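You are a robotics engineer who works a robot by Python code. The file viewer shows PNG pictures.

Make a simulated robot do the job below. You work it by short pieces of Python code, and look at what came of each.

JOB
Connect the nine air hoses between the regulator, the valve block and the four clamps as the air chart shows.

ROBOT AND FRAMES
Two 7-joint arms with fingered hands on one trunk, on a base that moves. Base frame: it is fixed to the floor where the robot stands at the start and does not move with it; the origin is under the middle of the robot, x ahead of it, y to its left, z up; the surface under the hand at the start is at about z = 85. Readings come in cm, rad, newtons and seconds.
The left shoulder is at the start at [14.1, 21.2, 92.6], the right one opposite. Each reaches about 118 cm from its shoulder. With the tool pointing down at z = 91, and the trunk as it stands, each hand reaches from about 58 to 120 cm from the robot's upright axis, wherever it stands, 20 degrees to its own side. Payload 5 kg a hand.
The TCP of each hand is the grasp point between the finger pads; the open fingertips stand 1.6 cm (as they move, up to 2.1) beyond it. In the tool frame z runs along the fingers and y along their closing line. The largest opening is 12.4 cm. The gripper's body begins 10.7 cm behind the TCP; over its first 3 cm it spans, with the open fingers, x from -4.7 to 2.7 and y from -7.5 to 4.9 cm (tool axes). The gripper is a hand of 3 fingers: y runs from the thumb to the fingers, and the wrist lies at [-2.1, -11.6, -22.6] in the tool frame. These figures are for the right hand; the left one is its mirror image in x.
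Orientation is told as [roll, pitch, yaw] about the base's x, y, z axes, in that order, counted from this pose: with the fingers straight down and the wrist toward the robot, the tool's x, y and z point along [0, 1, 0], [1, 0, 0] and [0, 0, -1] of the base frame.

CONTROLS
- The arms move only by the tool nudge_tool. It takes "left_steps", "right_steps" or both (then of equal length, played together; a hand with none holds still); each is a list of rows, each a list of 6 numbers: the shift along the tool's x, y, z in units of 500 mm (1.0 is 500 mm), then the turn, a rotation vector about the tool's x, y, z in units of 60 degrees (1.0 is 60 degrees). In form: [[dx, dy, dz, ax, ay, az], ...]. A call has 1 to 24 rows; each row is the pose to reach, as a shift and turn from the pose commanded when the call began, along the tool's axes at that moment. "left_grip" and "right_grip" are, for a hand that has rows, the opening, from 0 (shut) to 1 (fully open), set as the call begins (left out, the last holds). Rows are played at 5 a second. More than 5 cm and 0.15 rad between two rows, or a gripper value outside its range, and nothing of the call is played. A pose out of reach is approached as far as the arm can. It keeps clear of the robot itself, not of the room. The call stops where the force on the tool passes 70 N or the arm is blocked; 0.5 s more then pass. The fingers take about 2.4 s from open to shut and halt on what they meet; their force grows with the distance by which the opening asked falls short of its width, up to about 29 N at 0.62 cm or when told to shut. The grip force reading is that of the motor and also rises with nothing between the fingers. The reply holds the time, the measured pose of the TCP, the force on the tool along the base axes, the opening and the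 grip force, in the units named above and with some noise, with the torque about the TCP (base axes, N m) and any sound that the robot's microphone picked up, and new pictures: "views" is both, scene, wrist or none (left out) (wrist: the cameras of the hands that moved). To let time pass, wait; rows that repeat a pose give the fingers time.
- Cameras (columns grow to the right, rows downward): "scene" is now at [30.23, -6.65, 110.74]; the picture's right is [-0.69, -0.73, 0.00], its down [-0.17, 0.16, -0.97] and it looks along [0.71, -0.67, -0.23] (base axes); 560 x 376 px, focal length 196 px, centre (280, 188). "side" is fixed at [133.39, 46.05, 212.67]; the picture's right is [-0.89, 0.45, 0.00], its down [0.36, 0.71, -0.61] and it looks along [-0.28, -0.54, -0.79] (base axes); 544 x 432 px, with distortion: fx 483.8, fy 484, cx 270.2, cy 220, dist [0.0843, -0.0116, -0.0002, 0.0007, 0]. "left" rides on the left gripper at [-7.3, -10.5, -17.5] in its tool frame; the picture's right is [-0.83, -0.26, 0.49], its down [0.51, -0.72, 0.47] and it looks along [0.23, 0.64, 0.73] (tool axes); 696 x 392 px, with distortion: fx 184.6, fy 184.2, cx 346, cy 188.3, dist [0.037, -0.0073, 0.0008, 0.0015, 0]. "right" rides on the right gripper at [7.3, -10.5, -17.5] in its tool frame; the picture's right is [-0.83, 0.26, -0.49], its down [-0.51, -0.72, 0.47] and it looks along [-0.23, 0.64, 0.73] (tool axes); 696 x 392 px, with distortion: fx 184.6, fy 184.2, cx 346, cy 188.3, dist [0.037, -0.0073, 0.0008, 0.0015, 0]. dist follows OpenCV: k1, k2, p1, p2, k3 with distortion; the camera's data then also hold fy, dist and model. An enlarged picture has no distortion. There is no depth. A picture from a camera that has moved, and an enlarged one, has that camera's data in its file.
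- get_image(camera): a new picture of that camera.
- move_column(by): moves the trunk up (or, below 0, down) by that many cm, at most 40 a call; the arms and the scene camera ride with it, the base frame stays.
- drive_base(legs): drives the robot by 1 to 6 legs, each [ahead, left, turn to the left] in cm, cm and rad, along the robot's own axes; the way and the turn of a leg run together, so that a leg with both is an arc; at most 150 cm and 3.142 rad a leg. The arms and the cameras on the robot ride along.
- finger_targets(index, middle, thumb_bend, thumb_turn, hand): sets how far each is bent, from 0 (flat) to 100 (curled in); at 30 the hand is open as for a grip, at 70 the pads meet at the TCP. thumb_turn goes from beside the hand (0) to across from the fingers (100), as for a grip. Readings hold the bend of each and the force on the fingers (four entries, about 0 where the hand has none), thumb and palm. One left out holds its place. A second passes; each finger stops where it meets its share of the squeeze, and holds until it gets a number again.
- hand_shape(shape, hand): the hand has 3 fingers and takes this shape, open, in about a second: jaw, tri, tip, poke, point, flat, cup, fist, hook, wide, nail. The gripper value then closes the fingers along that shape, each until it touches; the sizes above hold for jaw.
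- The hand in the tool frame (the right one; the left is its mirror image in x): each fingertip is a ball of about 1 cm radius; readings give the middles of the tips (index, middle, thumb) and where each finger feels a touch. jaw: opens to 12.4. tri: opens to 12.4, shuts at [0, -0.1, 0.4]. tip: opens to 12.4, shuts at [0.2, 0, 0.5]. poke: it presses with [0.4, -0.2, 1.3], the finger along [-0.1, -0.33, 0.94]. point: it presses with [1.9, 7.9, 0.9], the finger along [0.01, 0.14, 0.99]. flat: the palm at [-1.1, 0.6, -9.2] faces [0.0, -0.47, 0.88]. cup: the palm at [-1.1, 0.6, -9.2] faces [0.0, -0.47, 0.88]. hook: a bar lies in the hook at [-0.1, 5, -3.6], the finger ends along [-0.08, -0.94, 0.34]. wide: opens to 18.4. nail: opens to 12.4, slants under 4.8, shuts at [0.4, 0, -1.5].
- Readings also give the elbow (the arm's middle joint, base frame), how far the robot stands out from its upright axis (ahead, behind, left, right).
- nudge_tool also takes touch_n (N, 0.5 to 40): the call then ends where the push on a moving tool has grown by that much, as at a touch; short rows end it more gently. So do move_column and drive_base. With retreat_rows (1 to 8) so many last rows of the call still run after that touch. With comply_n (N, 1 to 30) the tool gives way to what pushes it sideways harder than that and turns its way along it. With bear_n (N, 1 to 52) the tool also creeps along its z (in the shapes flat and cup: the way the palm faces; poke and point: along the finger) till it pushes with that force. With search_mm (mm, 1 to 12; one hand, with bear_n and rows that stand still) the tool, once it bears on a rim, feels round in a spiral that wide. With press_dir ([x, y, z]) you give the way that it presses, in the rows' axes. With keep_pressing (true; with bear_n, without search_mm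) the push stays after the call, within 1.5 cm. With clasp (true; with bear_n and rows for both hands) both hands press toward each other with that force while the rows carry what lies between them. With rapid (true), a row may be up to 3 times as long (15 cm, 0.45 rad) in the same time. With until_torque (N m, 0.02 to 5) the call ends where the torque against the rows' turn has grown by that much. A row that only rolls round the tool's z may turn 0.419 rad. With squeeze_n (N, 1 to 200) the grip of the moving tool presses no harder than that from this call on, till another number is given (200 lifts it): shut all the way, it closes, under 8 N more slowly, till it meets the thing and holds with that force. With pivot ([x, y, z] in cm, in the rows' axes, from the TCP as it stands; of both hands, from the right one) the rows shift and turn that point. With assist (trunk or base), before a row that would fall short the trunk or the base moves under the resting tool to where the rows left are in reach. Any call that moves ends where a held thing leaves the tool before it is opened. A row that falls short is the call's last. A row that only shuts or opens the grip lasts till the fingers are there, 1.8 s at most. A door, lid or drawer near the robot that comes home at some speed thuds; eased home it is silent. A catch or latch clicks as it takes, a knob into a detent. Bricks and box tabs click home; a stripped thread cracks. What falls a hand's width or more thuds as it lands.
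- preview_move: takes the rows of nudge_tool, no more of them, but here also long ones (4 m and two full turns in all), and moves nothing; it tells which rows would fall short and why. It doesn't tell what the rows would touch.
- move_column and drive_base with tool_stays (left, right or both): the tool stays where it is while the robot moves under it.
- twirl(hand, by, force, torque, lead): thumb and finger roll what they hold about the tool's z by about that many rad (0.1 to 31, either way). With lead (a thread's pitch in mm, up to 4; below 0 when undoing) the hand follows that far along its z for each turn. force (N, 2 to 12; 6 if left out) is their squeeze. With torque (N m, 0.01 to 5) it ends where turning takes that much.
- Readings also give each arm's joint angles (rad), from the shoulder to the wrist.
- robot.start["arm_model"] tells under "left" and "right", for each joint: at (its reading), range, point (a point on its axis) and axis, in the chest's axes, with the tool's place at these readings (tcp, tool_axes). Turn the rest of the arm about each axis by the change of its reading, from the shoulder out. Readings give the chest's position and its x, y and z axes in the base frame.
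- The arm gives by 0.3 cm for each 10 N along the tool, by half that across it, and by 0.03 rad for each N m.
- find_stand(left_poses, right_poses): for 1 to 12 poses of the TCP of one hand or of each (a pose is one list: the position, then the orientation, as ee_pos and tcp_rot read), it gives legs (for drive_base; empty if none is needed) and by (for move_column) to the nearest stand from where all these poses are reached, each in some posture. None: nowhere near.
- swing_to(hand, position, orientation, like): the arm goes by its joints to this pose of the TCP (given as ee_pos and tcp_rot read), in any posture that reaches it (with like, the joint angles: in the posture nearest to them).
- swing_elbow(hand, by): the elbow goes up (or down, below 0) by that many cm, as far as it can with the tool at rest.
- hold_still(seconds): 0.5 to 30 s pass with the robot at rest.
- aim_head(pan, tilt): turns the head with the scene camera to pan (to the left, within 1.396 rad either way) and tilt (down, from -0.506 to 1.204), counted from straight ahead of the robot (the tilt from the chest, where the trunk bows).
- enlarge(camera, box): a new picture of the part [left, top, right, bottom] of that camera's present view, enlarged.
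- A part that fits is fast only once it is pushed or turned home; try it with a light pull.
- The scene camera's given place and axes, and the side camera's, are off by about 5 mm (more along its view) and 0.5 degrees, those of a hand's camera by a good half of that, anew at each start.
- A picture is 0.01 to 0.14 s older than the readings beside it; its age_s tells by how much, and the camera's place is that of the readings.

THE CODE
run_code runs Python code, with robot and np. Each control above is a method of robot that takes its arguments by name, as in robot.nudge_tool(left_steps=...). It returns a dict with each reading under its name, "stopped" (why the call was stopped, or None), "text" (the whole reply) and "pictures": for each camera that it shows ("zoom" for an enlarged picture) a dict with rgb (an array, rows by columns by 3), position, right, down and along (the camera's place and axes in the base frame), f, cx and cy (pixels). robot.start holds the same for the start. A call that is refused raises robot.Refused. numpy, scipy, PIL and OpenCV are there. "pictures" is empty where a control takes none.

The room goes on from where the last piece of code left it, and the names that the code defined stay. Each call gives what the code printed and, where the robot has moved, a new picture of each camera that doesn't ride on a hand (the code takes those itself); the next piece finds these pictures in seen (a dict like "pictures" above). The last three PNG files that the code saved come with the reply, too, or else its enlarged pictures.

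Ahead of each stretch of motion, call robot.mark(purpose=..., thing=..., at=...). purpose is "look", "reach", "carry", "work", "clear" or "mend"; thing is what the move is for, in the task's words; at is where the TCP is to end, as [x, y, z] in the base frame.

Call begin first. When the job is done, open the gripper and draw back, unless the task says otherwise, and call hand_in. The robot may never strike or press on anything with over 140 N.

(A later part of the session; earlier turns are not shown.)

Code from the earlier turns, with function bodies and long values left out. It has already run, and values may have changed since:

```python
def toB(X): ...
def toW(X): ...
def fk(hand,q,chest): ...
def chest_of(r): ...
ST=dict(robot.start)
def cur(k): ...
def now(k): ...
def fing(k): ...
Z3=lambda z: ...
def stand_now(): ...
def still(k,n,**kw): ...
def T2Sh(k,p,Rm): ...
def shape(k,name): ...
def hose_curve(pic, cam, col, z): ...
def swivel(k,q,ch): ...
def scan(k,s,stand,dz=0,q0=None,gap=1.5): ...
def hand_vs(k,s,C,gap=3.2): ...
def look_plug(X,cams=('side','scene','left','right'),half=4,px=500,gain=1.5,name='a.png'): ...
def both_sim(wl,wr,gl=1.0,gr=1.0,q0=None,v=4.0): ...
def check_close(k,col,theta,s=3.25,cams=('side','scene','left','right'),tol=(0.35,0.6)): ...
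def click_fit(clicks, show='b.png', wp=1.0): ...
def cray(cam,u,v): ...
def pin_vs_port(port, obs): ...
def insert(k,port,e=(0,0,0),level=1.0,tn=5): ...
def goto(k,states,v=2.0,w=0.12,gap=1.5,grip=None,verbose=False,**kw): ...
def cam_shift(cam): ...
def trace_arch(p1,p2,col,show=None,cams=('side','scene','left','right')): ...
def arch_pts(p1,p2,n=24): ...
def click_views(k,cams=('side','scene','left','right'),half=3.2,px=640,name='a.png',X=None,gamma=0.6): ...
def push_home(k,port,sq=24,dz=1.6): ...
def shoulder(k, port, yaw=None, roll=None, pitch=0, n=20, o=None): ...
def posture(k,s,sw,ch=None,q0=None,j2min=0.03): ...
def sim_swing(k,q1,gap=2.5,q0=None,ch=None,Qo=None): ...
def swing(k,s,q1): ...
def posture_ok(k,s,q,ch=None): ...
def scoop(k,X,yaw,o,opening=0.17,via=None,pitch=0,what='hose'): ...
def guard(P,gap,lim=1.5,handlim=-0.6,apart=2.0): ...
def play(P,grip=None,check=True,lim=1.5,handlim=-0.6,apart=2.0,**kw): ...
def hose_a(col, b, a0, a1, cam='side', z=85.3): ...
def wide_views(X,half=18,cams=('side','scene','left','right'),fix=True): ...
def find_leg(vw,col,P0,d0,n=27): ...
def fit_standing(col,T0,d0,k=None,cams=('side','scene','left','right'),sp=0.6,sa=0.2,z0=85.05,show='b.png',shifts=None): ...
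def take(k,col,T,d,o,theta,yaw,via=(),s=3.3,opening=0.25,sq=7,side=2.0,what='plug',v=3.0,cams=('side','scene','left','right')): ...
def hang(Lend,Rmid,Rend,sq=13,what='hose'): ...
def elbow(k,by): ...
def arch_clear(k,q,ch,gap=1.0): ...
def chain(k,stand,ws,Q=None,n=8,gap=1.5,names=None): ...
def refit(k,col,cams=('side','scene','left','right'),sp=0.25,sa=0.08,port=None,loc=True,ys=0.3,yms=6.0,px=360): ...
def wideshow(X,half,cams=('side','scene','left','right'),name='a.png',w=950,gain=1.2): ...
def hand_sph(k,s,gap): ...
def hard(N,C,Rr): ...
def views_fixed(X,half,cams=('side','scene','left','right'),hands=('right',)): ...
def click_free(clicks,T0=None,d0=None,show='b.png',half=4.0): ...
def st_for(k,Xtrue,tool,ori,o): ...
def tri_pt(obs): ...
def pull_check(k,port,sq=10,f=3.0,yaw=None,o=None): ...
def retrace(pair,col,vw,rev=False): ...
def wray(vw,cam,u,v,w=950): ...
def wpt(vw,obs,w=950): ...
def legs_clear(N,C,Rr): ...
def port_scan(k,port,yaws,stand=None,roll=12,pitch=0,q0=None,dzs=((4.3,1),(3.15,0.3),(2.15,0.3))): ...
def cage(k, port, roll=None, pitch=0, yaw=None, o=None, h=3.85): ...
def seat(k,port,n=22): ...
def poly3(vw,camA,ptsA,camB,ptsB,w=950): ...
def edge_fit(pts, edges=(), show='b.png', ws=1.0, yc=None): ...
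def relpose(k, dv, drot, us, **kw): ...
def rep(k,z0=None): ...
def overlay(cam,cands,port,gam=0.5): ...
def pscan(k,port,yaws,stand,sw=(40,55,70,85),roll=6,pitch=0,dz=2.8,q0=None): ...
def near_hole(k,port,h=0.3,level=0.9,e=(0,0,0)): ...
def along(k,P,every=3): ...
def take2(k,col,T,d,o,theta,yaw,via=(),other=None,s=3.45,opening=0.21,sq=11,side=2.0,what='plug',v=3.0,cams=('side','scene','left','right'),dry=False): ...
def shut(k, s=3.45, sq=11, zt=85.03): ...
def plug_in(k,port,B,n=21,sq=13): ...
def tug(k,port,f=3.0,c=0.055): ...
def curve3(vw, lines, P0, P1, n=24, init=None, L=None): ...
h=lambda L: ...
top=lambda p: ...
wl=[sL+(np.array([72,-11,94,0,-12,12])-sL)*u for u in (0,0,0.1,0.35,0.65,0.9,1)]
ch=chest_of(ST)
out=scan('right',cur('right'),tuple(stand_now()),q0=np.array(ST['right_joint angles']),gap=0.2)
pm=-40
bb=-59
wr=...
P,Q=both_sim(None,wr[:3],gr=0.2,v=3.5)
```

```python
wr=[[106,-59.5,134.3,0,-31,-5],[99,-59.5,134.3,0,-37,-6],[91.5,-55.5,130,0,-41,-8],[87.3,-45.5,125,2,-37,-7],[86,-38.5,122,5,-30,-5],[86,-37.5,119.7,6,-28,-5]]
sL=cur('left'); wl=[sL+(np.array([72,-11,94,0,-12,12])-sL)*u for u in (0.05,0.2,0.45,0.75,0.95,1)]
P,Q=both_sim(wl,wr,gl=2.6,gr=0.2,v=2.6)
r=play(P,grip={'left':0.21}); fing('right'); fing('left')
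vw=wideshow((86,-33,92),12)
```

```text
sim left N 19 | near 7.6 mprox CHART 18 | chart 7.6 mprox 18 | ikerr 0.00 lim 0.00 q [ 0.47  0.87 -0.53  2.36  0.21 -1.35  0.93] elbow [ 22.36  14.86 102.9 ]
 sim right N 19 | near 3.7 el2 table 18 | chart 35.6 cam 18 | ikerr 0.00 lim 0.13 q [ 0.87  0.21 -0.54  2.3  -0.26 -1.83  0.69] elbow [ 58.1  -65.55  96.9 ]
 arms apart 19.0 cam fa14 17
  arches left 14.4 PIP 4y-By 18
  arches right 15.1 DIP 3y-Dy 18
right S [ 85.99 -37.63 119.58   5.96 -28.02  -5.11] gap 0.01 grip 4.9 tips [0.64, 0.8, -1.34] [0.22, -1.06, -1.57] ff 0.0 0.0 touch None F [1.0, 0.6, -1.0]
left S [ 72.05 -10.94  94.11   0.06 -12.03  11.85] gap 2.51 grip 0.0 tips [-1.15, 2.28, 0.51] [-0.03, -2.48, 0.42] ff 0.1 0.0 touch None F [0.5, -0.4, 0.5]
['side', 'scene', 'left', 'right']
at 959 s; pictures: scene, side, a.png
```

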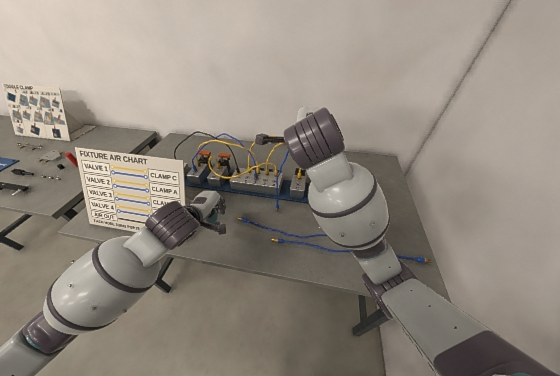

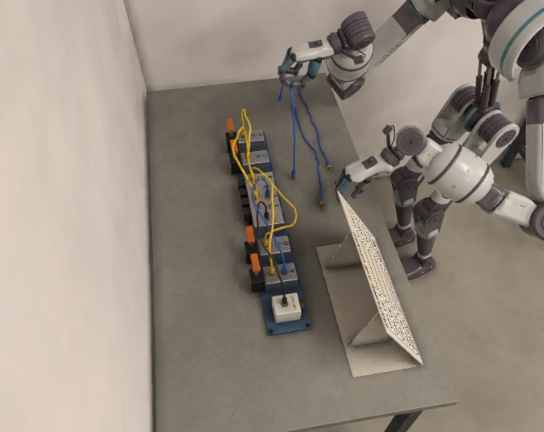

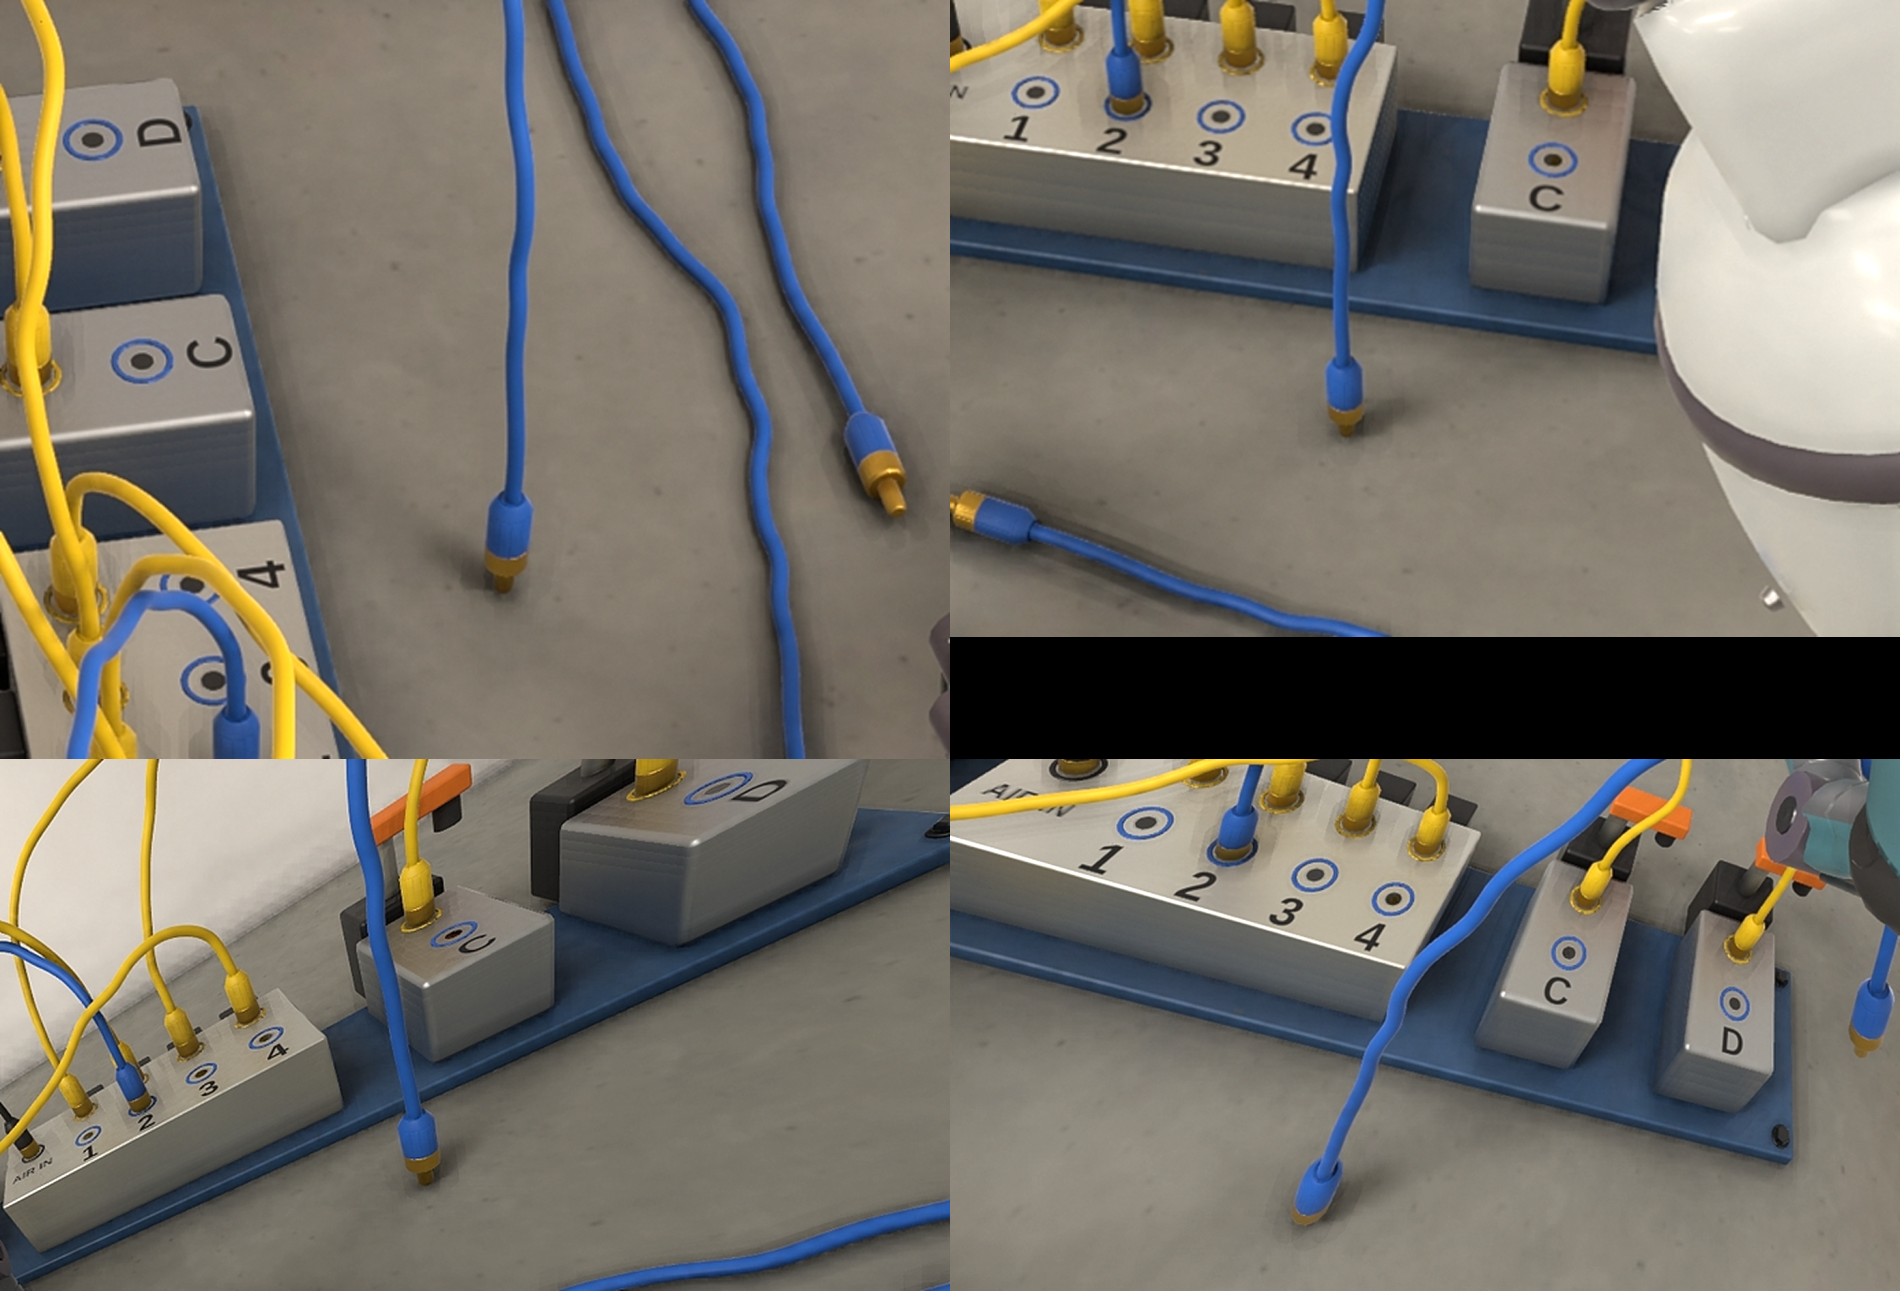

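```python
T0=wpt(vw,[('side',503,590),('scene',397,434),('left',427,425)])
T1=wpt(vw,[('side',514,497),('scene',391,360),('left',412,356),('right',375,408)])
d0=(T1-T0)/np.linalg.norm(T1-T0); print(d0)
T,d,oL=fit_standing('b',T0,d0,k='left',sp=0.15,sa=0.05); print(oL)
take2('left','b',T,d,np.array([-0.15,-0.2,-0.05]),78,20,via=[(80,-17.5,94,-6,-6,17)],dry=True)
```

```text
point [ 85.33 -29.95  84.9 ] miss [0.06, 0.09, 0.12]
point [ 85.23 -29.81  89.64] miss [0.07, 0.03, 0.17, 0.14]
[-0.02  0.03  1.  ]
left ports ['Cb', '4b', '3b', '1b'] shift [-0.03 -0.08 -0.12] | vs cmd [-0.28 -0.2   0.01]
right ports [] shift [0. 0. 0.] | vs cmd [-0.18 -0.09 -0.01]
scene ports ['Cb', '4b', '3b', '1b'] shift [-0.02  0.07  0.02]
tip [ 85.38 -29.89  84.95] dir [-0.    0.01  1.  ] elev 89.5 az 101.0 | side 0.29/0.75 scene 0.22/0.72 left 0.54/0.85 right 0.03/0.62
[-0.28 -0.2   0.01]
grasp [ 85.5 -29.7  88.5 -12.5   0.1  20. ]
 sim left N 10 | near 2.2 mtip table 9 | chart 7.8 mMCP 0 | ikerr 0.00 lim 0.17 q [ 0.69  0.33 -0.66  1.95  0.15 -1.5   0.97] elbow [38.11 -4.35 93.17]
 arms apart 7.1 cam tIP 7
  arches left 8.0 mPIP 4y-By 5
at 960 s; pictures: b.png
```

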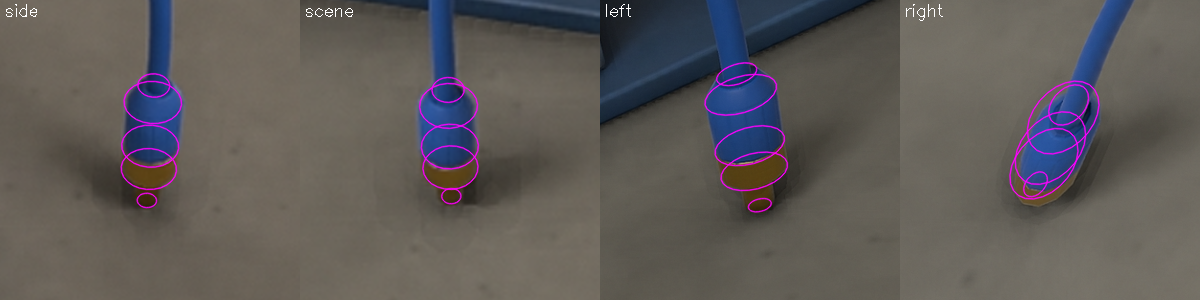

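```python
take2('left','b',T,d,np.array([-0.18,-0.2,-0.03]),78,20,via=[(80,-17.5,94,-6,-6,17)],what='left plug of the blue hose')
```

```text
grasp [ 85.6 -29.7  88.4 -12.5   0.1  20. ]
 sim left N 10 | near 2.2 mtip table 9 | chart 7.8 mMCP 0 | ikerr 0.00 lim 0.17 q [ 0.69  0.33 -0.66  1.95  0.15 -1.5   0.97] elbow [38.12 -4.36 93.17]
 arms apart 7.1 cam tIP 7
  arches left 8.0 mPIP 4y-By 5
left S [ 85.59 -29.65  88.3  -12.61  -0.06  19.92] gap 2.51 grip 0.1 tips [-1.15, 2.28, 0.51] [-0.03, -2.48, 0.42] ff 0.1 0.1 touch None F [-0.1, -0.5, 0.3]
left ports ['Db', 'Cb', '4b'] shift [-0.09 -0.21 -0.16] | vs cmd [-0.12 -0.27 -0.15]
left tip [ 85.41 -30.04  84.82] dir [-0.01  0.07  1.  ] elev 85.8 az 97.8 | side 0.19/0.40 left 0.23/0.55
   in hand: theta 81.7 yawmis 1.0 pinch at 3.46 offset [ 0.15  0.   -0.02] | moved [-0.03 -0.08 -0.02]
at 964 s; pictures: scene, side, a.png
```

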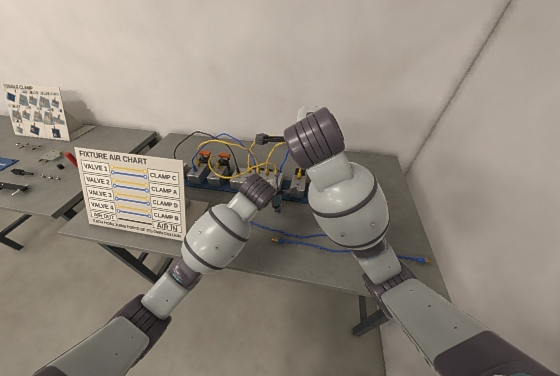

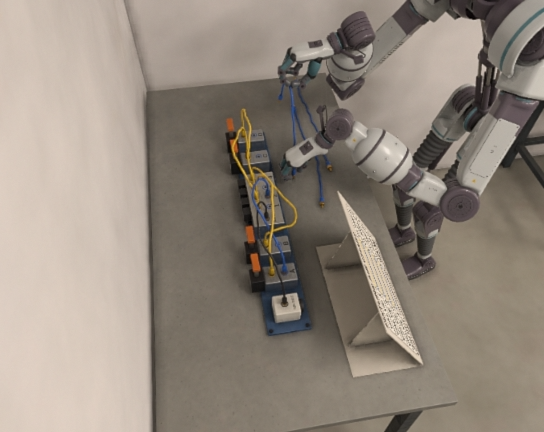

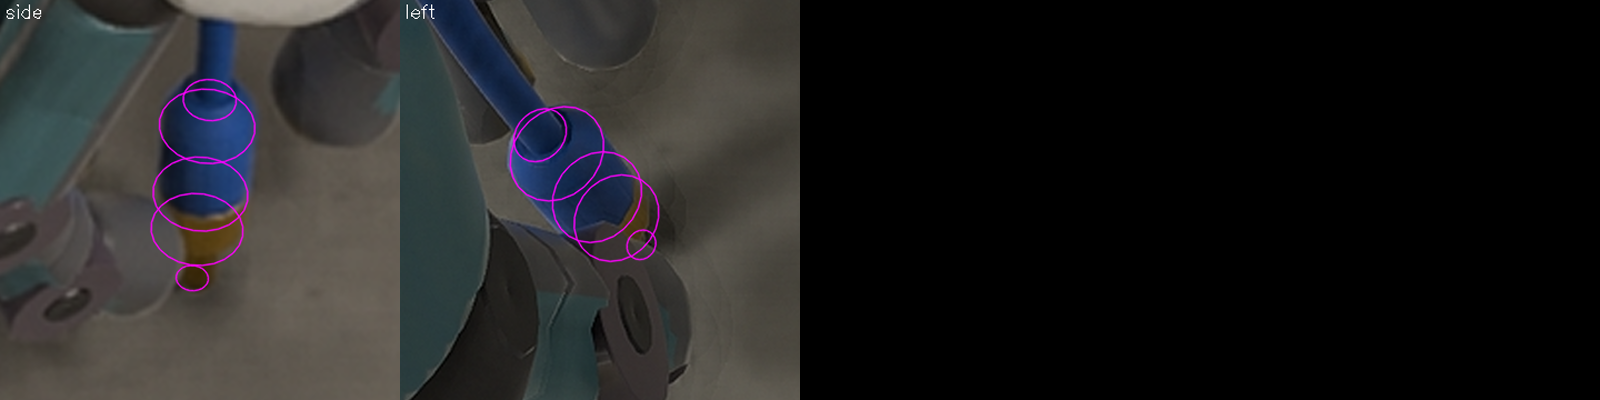

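```python
ok=shut('left',s=3.4,sq=11); print(ok)
if ok:
    robot.mark(purpose='carry',thing='left plug of the blue hose',at=toW([90.5,-22,121.5]).tolist())
    sL=cur('left'); sR=cur('right')
    wl=[sL+np.array([0.3,1.0,9.5,2,-1,-2])]; wr=[sR+np.array([0.5,-5,3.5,-2,-2,-2])]
    P,Q=both_sim(wl,wr,gl=0.6,gr=0.2,v=2.5)
    r=play(P); fing('left'); fing('right')
    vw=wideshow((87,-36,108),22)
```

```text
off (tool) [ 0.13  0.01 -0.17]
  > stops so far: 1
  > stops so far: 1
left S [ 85.65 -29.53  88.54 -12.61  -0.06  19.92] gap 0.56 grip 8.0 tips [-1.31, 1.47, 0.58] [-0.03, -1.04, 0.34] ff 4.1 5.7 touch [[-0.73, 1.02, 0.37], [0.61, 0.67, 0.79], [-0.21, -0.28, 0.39]] F [0.08, 0.2, 0.0]
   sank -88.54 F [0.02 0.21 0.  ] M [ 0.01 -0.05 -0.02] [4.1, 3.3, 0.0, 0.0, 5.7, 0.0] [[-1.31, 1.47, 0.58], [1.32, 0.84, 0.45], [-0.03, -1.04, 0.34]]
True
 sim left N 5 | near 3.2 mtip table 0 | chart 13.7 fa19 0 | ikerr 0.00 lim 0.33 q [ 0.81  0.33 -0.62  2.04  0.24 -1.68  0.92] elbow [43.03 -3.26 96.04]
 sim right N 5 | near 3.6 el2 table 0 | chart 36.0 cam 0 | ikerr 0.00 lim 0.12 q [ 0.92  0.25 -0.47  2.34 -0.24 -1.89  0.63] elbow [ 59.95 -67.51  98.44]
 arms apart 6.7 cam tIP 2
  arches left 8.4 mPIP 4y-By 2
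  arches right 15.4 DIP 3y-Dy 0
left S [ 86.05 -28.53  97.89 -10.54  -0.69  18.09] gap 0.32 grip 8.1 tips [-1.35, 1.33, 0.48] [-0.01, -1.23, 0.52] ff 4.9 5.8 touch [[-0.71, 0.87, 0.38], [0.62, 0.53, 0.83], [-0.04, -0.27, 0.38]] F [0.8, 0.8, -0.5]
right S [ 86.44 -42.5  123.22   4.24 -29.85  -6.95] gap 0.01 grip 4.7 tips [0.64, 0.8, -1.34] [0.22, -1.06, -1.57] ff 0.0 0.1 touch None F [0.2, -0.5, 0.2]
['side', 'scene', 'left', 'right']
at 970 s; pictures: scene, side, a.png
```

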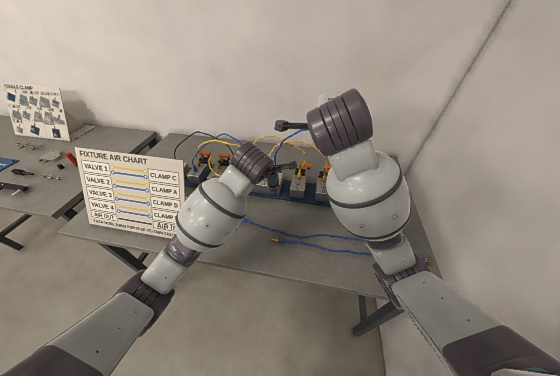

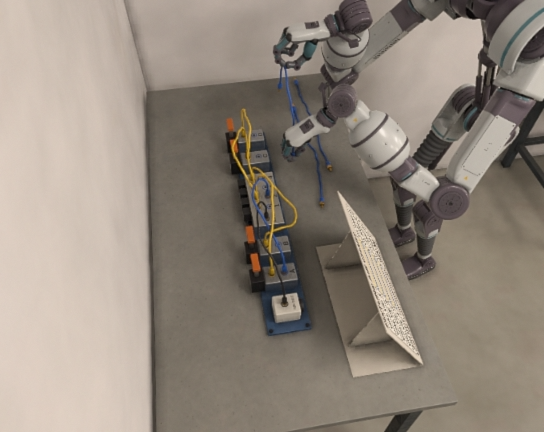

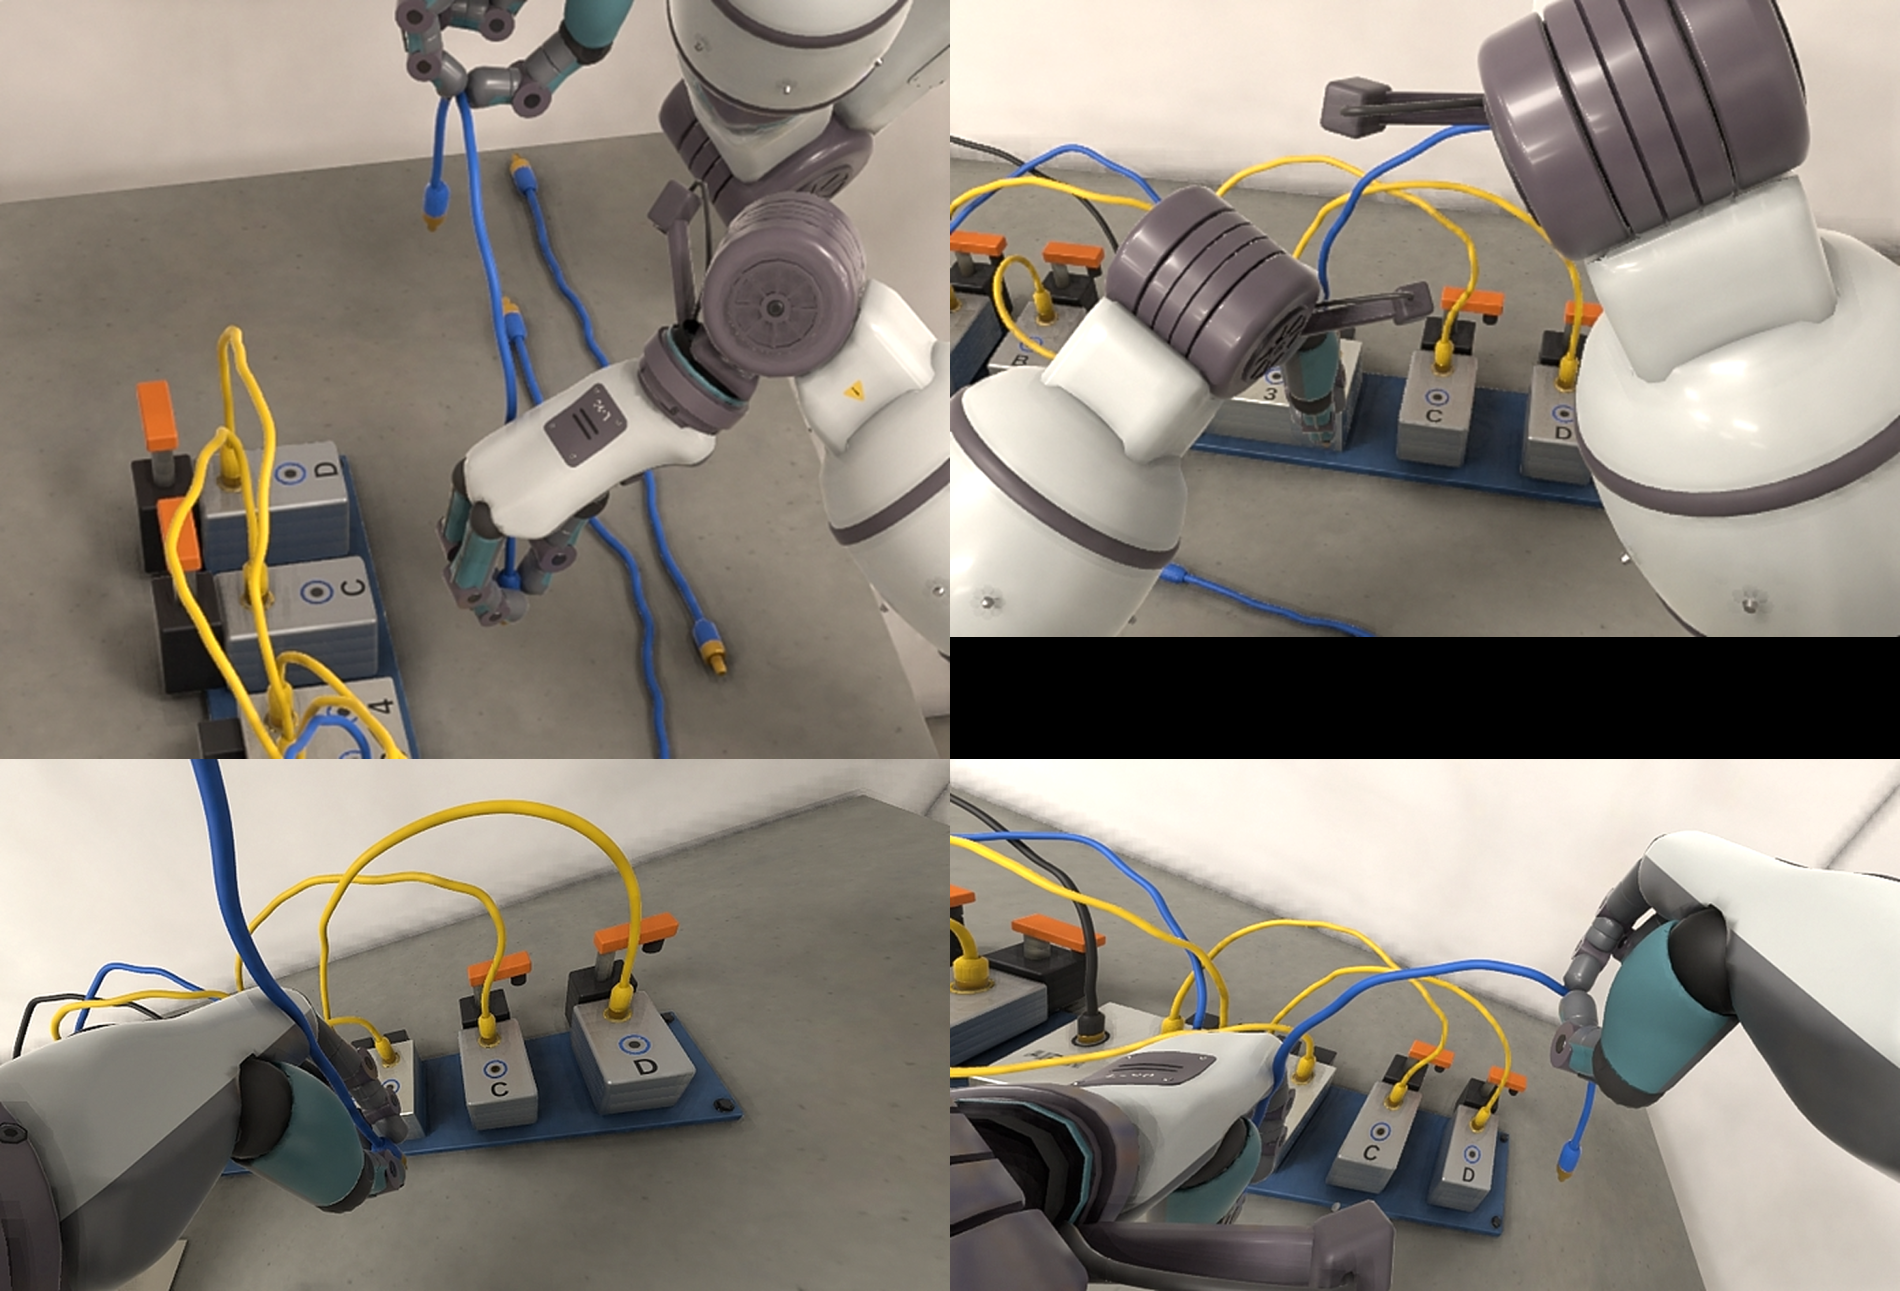

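```python
X=wpt(vw,[('side',432,228),('right',613,420)]); print(X-now('right')[:3])
wl=[[87.5,-22.5,105,-6,-5,15],[89,-20.5,113,-1,-11,11],[90.5,-22.5,121.5,3,-17,8]]
wr=[[86.5,-44,117,3,-26,-8],[87,-42,109,2,-20,-9],[87.5,-36,85+(now('right')[2]-X[2])-0.4,2,-15,-10]]
P,Q=both_sim(wl,wr,gl=0.6,gr=0.2,v=3.0); along('right',P)
print([round(float(np.linalg.norm(T2Sh('left',*a)[:3]-T2Sh('right',*b)[:3])),1) for a,b in zip(P['left'],P['right'])])
```

```text
point [ 86.57 -51.23 106.7 ] miss [0.18, 0.18]
[  0.13  -8.73 -16.52]
 sim left N 11 | near 8.9 mtip valve 0 | chart 12.3 fa19 3 | ikerr 0.00 lim 0.19 q [ 1.18  0.38 -0.61  2.08  0.3  -1.81  0.67] elbow [ 53.75   1.15 108.85]
 sim right N 11 | near 3.4 el2 table 4 | chart 25.9 cam 10 | ikerr 0.00 lim 0.13 q [ 0.69  0.18 -0.58  2.08 -0.33 -1.73  0.82] elbow [ 50.63 -65.67  91.95]
 arms apart 2.8 cam cam 4
  arches left 8.2 mPIP 4y-By 1
  arches right 7.2 PIP 3y-Dy 7
0 [ 87 -43 123   4 -30  -7] el [ 60 -68  98] sw 27 j6 0.13
3 [ 87 -44 117   3 -26  -8] el [ 56 -70  96] sw 27 j6 0.17
6 [ 87 -42 108   2 -20  -9] el [ 52 -69  93] sw 25 j6 0.22
9 [ 87 -37 102   2 -15 -10] el [ 51 -66  92] sw 22 j6 0.27
10 [ 88 -36 101   2 -15 -10] el [ 51 -66  92] sw 22 j6 0.27
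[28.5, 27.5, 26.1, 24.7, 23.2, 22.1, 22.0, 22.3, 23.2, 24.2, 24.6]
at 970 s; pictures: none, as the robot has not moved
```

```python
wr=[[86.5,-45.5,117,3,-26,-8],[87,-43,109,2,-20,-9],[87,-35.5,101.2,2,-15,-10]]
P,Q=both_sim(wl,wr,gl=0.6,gr=0.2,v=2.6)
r=play(P); fing('left'); fing('right')
vw=wideshow((87,-36,103),22)
```

```text
sim left N 13 | near 8.8 mtip valve 0 | chart 12.3 fa19 3 | ikerr 0.00 lim 0.19 q [ 1.18  0.38 -0.61  2.08  0.3  -1.81  0.67] elbow [ 53.75   1.15 108.85]
 sim right N 13 | near 3.5 el2 table 4 | chart 25.5 cam 12 | ikerr 0.00 lim 0.13 q [ 0.68  0.17 -0.59  2.08 -0.34 -1.74  0.82] elbow [ 50.46 -65.22  91.84]
 arms apart 3.4 cam cam 5
  arches left 8.2 mPIP 4y-By 1
  arches right 7.2 PIP 3y-Dy 9
left S [ 90.67 -22.6  121.43   3.04 -16.62   8.12] gap 0.56 grip 7.8 tips [-1.19, 1.42, 0.54] [-0.05, -1.23, 0.31] ff 6.2 5.5 touch [[-0.73, 0.89, 0.4], [0.6, 0.52, 1.03], [-0.24, -0.44, 0.4]] F [0.0, -0.4, -0.3]
right S [ 86.94 -35.65 101.29   2.18 -15.01  -9.75] gap 0.01 grip 5.4 tips [0.64, 0.8, -1.34] [0.32, -1.15, -1.49] ff 0.0 0.1 touch None F [0.3, -0.4, 0.6]
['side', 'scene', 'left', 'right']
at 974 s; pictures: scene, side, a.png
```

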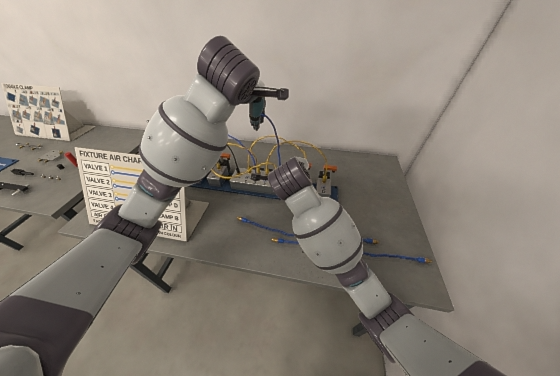

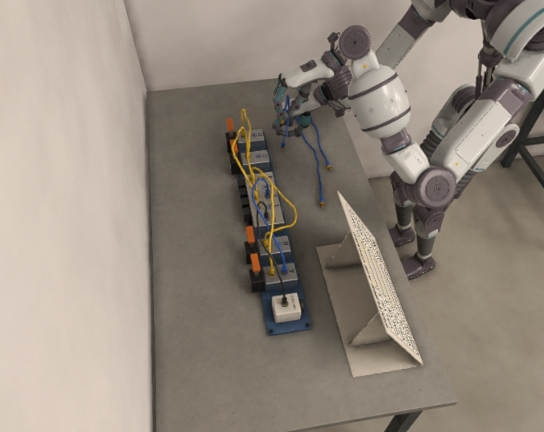

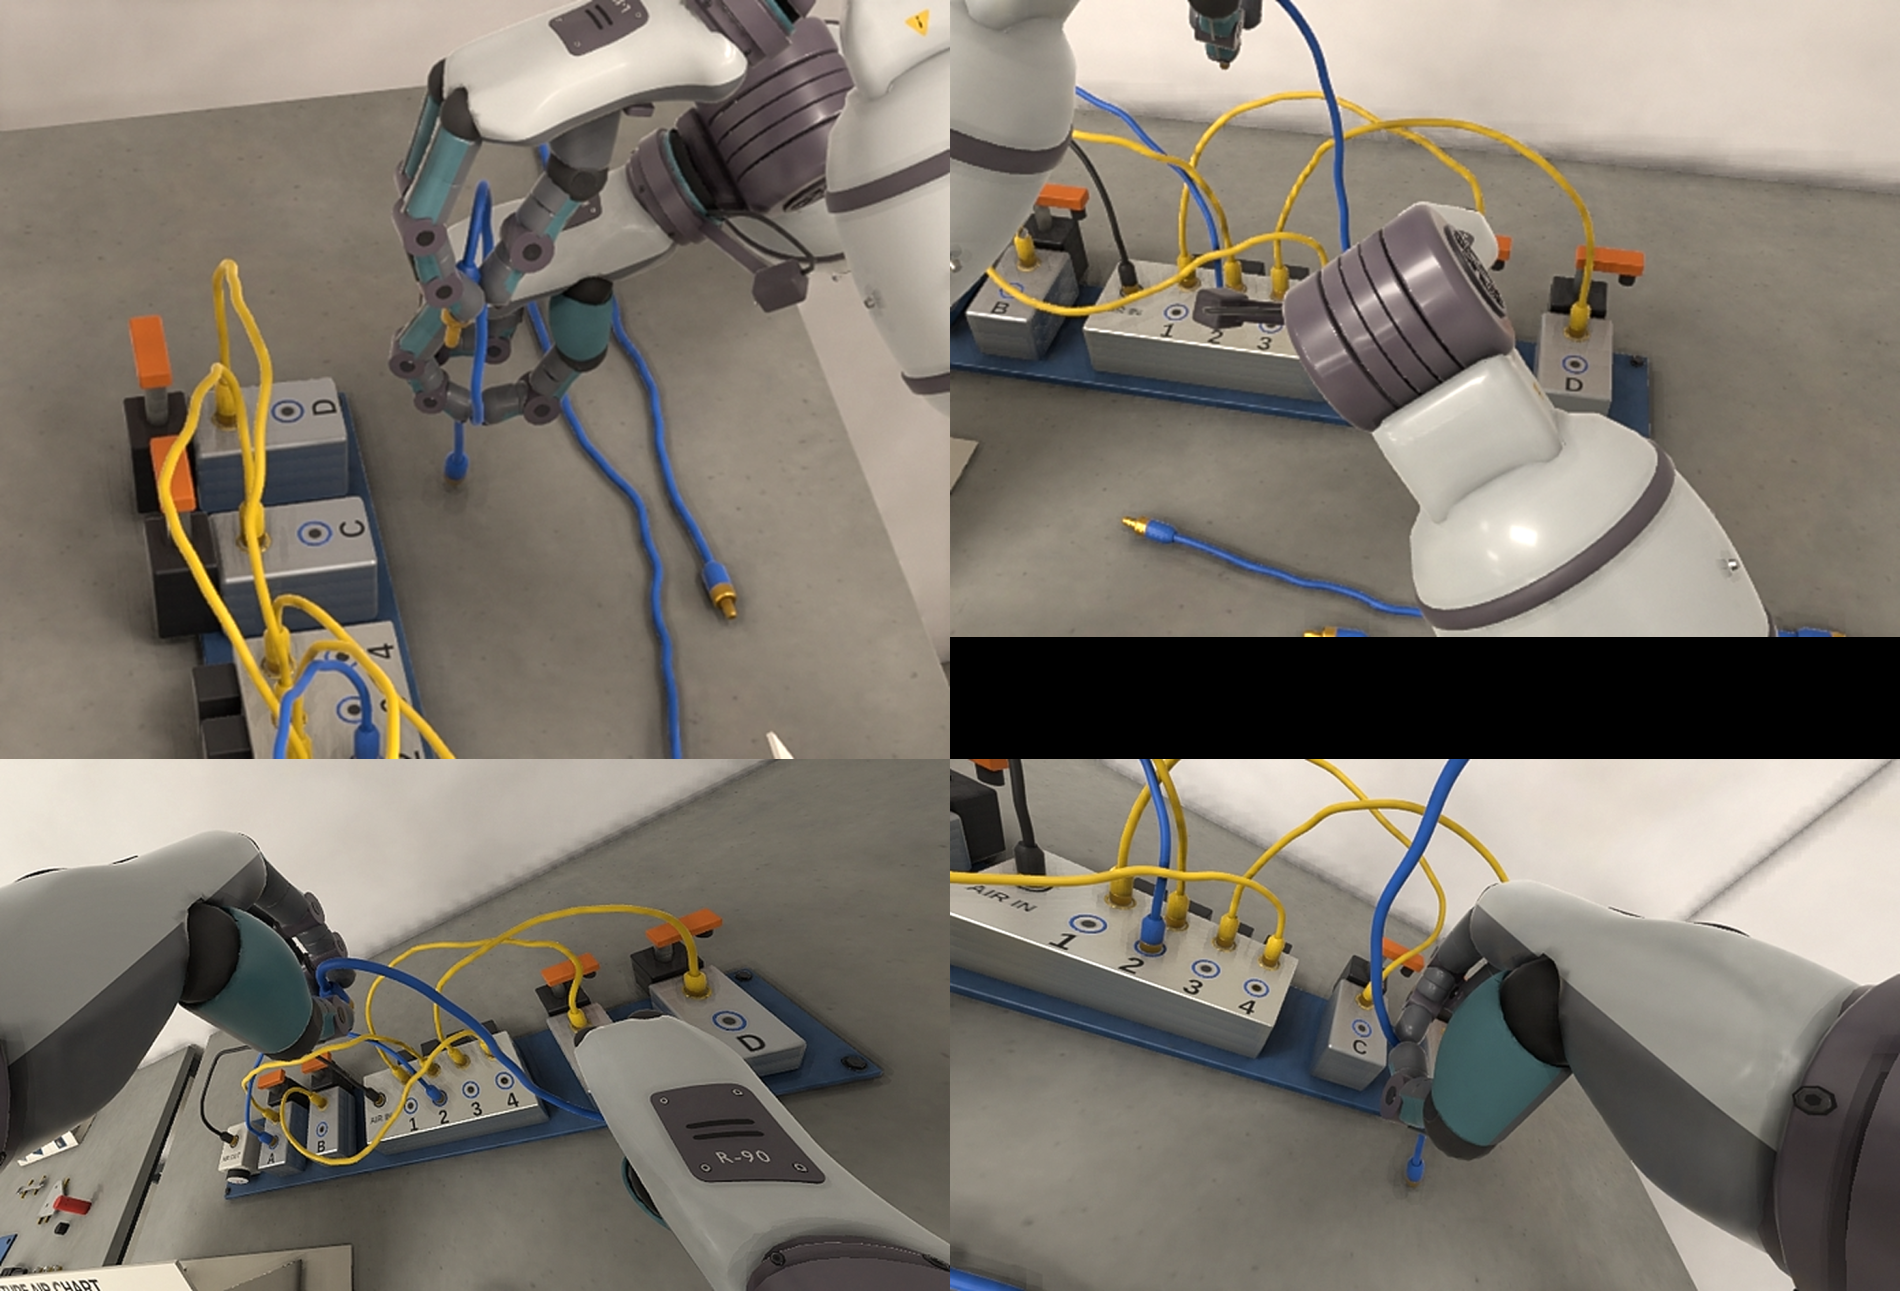

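```python
X=wpt(vw,[('side',455,482),('right',462,428)])
robot.mark(purpose='reach',thing='right plug of the blue hose',at=toW(X+Z3(3.5)).tolist())
r=still('right',2,right_grip=0.28,squeeze_n=200)
P,Q=both_sim(None,[[87.3,-43,101.5,1,-14,-13],[87.5,-53,100,0,-12.5,-17]],gr=3.5,v=3.0)
r=play(P); fing('right'); fing('left')
vw=wideshow((87,-41,98),17)
```

```text
point [ 85.89 -46.16  84.87] miss [0.0, 0.0]
  > stops so far: 1
 sim right N 7 | near 3.7 el1 table 0 | chart 26.2 cam 0 | ikerr 0.00 lim 0.23 q [ 0.56  0.37 -0.34  2.2  -0.2  -1.75  0.78] elbow [ 46.52 -76.03  91.78]
 arms apart 9.0 fa14 cam 0
  arches right 6.6 PIP 3y-Dy 2
right S [ 87.26 -53.32 100.05   0.29 -12.26 -16.92] gap 3.42 grip 0.0 tips [0.4, 2.73, -1.37] [0.3, -2.76, -1.58] ff 0.0 0.1 touch None F [0.0, -0.5, 0.2]
left S [ 90.61 -22.56 121.42   2.98 -16.67   8.12] gap 0.44 grip 7.7 tips [-1.25, 1.41, 0.45] [-0.05, -1.23, 0.31] ff 7.2 5.4 touch [[-0.73, 0.94, 0.37], [0.46, 0.56, 0.91], [-0.2, -0.39, 0.42]] F [-0.3, 0.1, 0.5]
['side', 'scene', 'left', 'right']
at 977 s; pictures: scene, side, a.png
```

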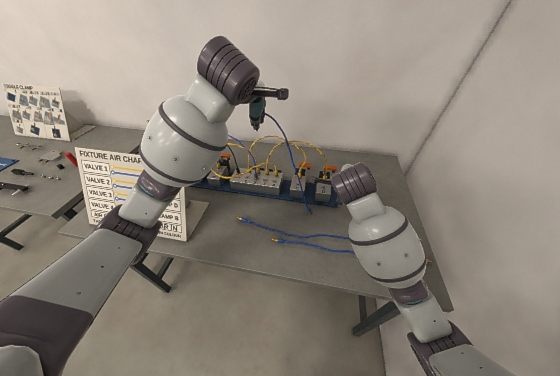

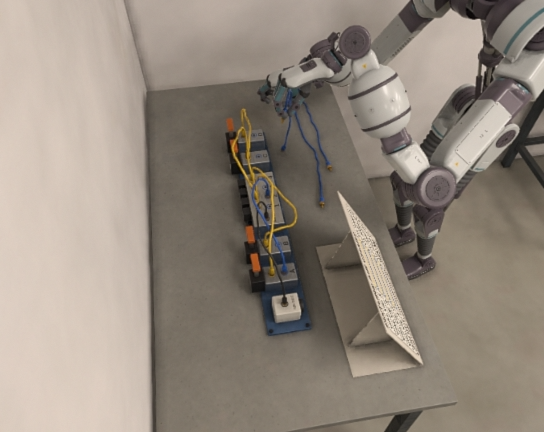

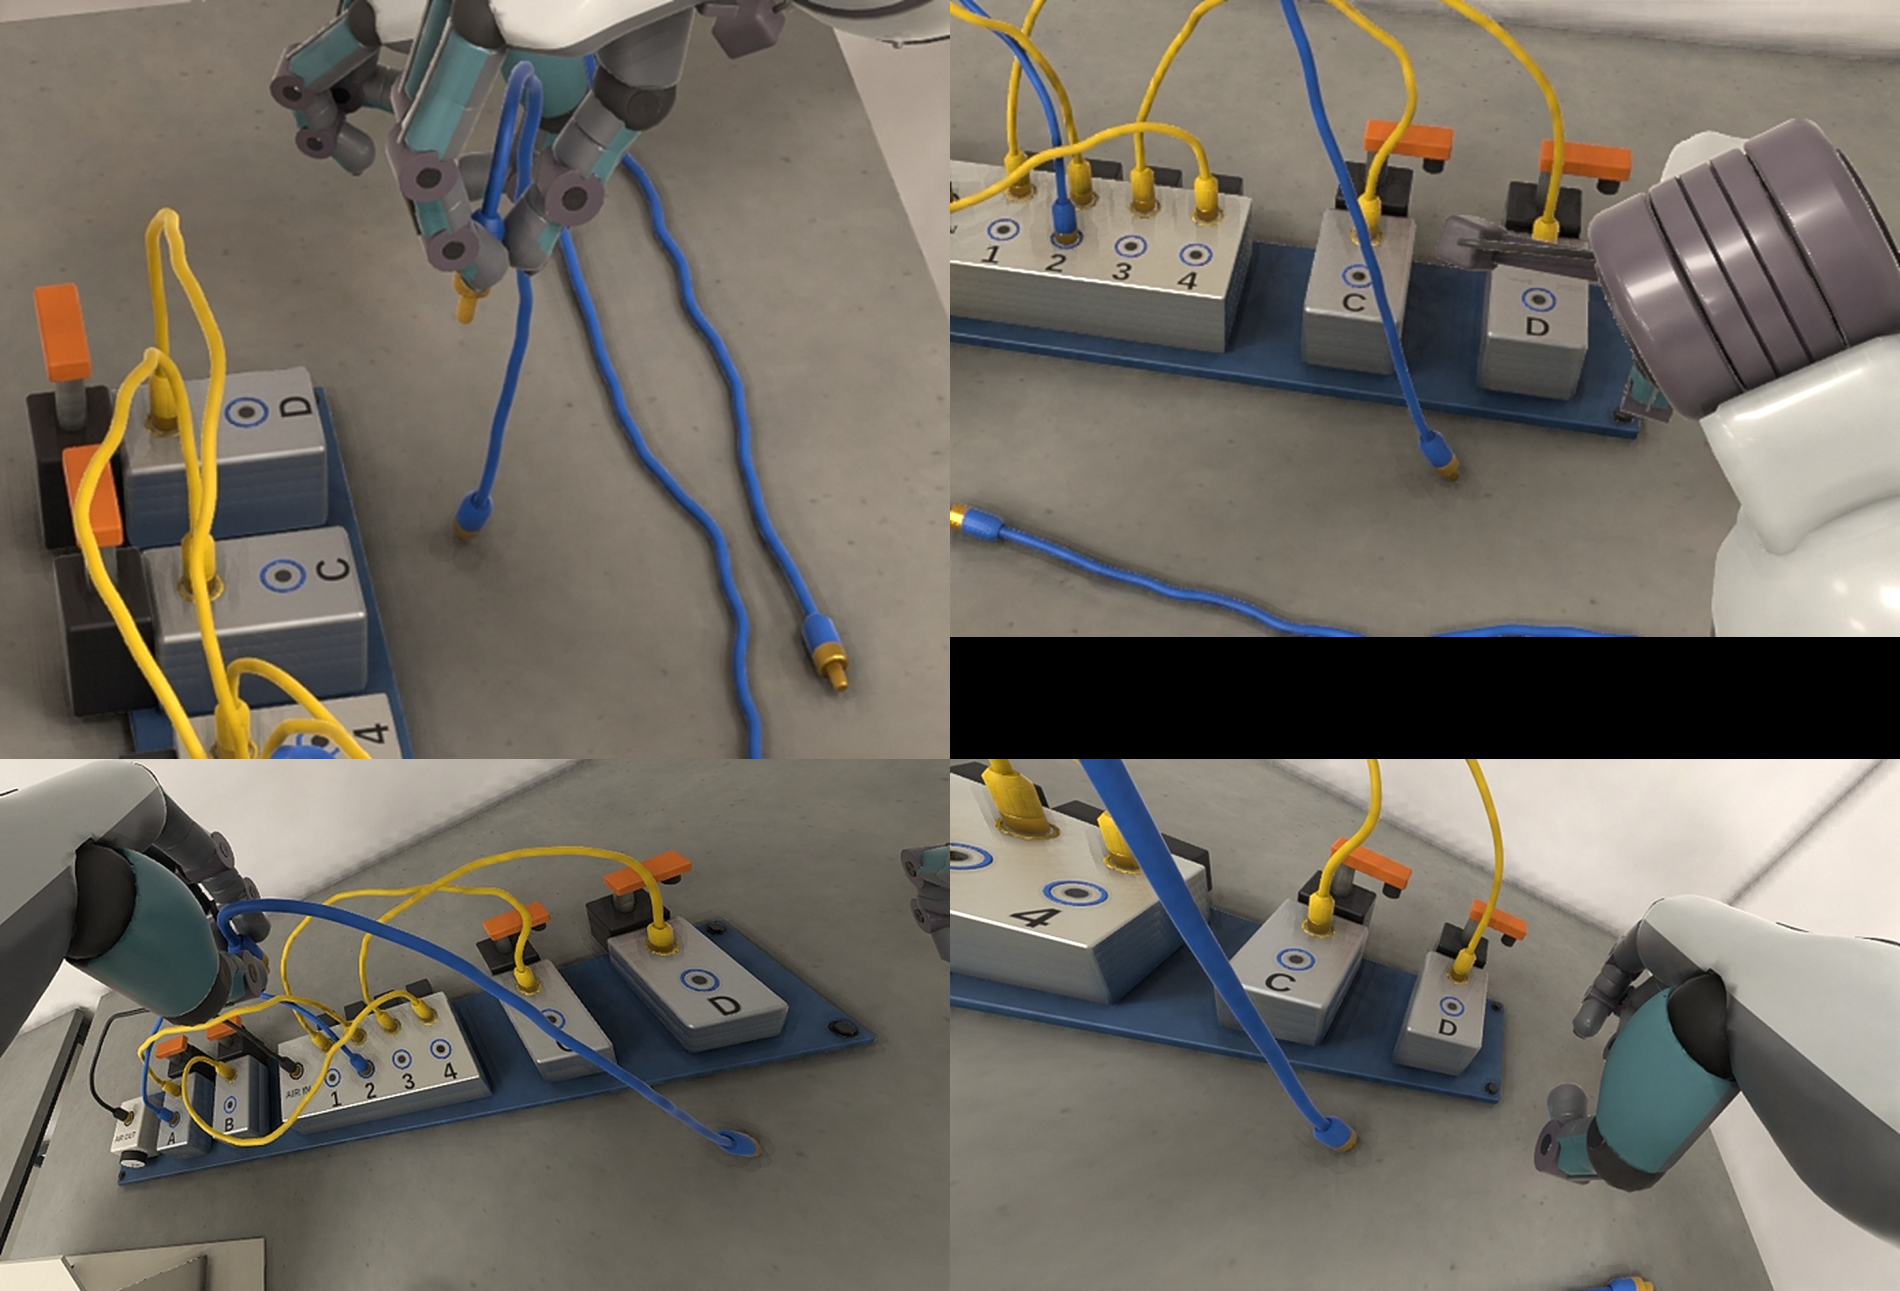

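```python
T0=wpt(vw,[('side',464,541),('scene',505,479)])
T1=wpt(vw,[('side',482,497),('scene',477,433),('left',727,381),('right',372,364)])
d0=(T1-T0)/np.linalg.norm(T1-T0); print(d0)
T,d,oR=fit_standing('b',T0,d0,k='right',sp=0.2,sa=0.06); print(oR)
shape('right','tri')
take2('right','b',T,d,np.array([-0.15,0.1,-0.05]),78,-15,via=[(87,-52,95,-5,-10,-15)],v=1.8,dry=True)
```

```text
point [ 86.72 -44.15  84.78] miss [0.14, 0.14]
point [ 86.23 -42.11  89.4 ] miss [0.01, 0.06, 0.02, 0.05]
[-0.1   0.4   0.91]
left ports [] shift [0. 0. 0.] | vs cmd [-0.   -0.1  -0.12]
right ports ['Db', 'Cb', '4b'] shift [0.06 0.02 0.  ] | vs cmd [-0.14 -0.33  0.01]
scene ports ['Db', 'Cb', '4b', '3b', '1b'] shift [-0.02  0.07  0.03]
tip [ 86.72 -44.1   85.03] dir [-0.11  0.43  0.9 ] elev 63.9 az 104.6 | side 0.13/0.69 scene 0.22/0.72 left 0.23/0.62 right 0.32/0.69
[-0.14 -0.33  0.01]
grasp [ 86.5 -42.7  88.2 -11.5 -11.5 -10. ]
 sim right N 12 | near 2.7 PIP blkC 11 | chart 27.2 cam 10 | ikerr 0.00 lim 0.19 q [ 0.59  0.27 -0.63  1.98 -0.41 -1.73  0.81] elbow [ 46.92 -70.23  90.66]
 arms apart 15.4 fa14 wr2 7
  arches right 9.2 PIP 3y-Dy 3
at 979 s; pictures: scene, side, b.png
```

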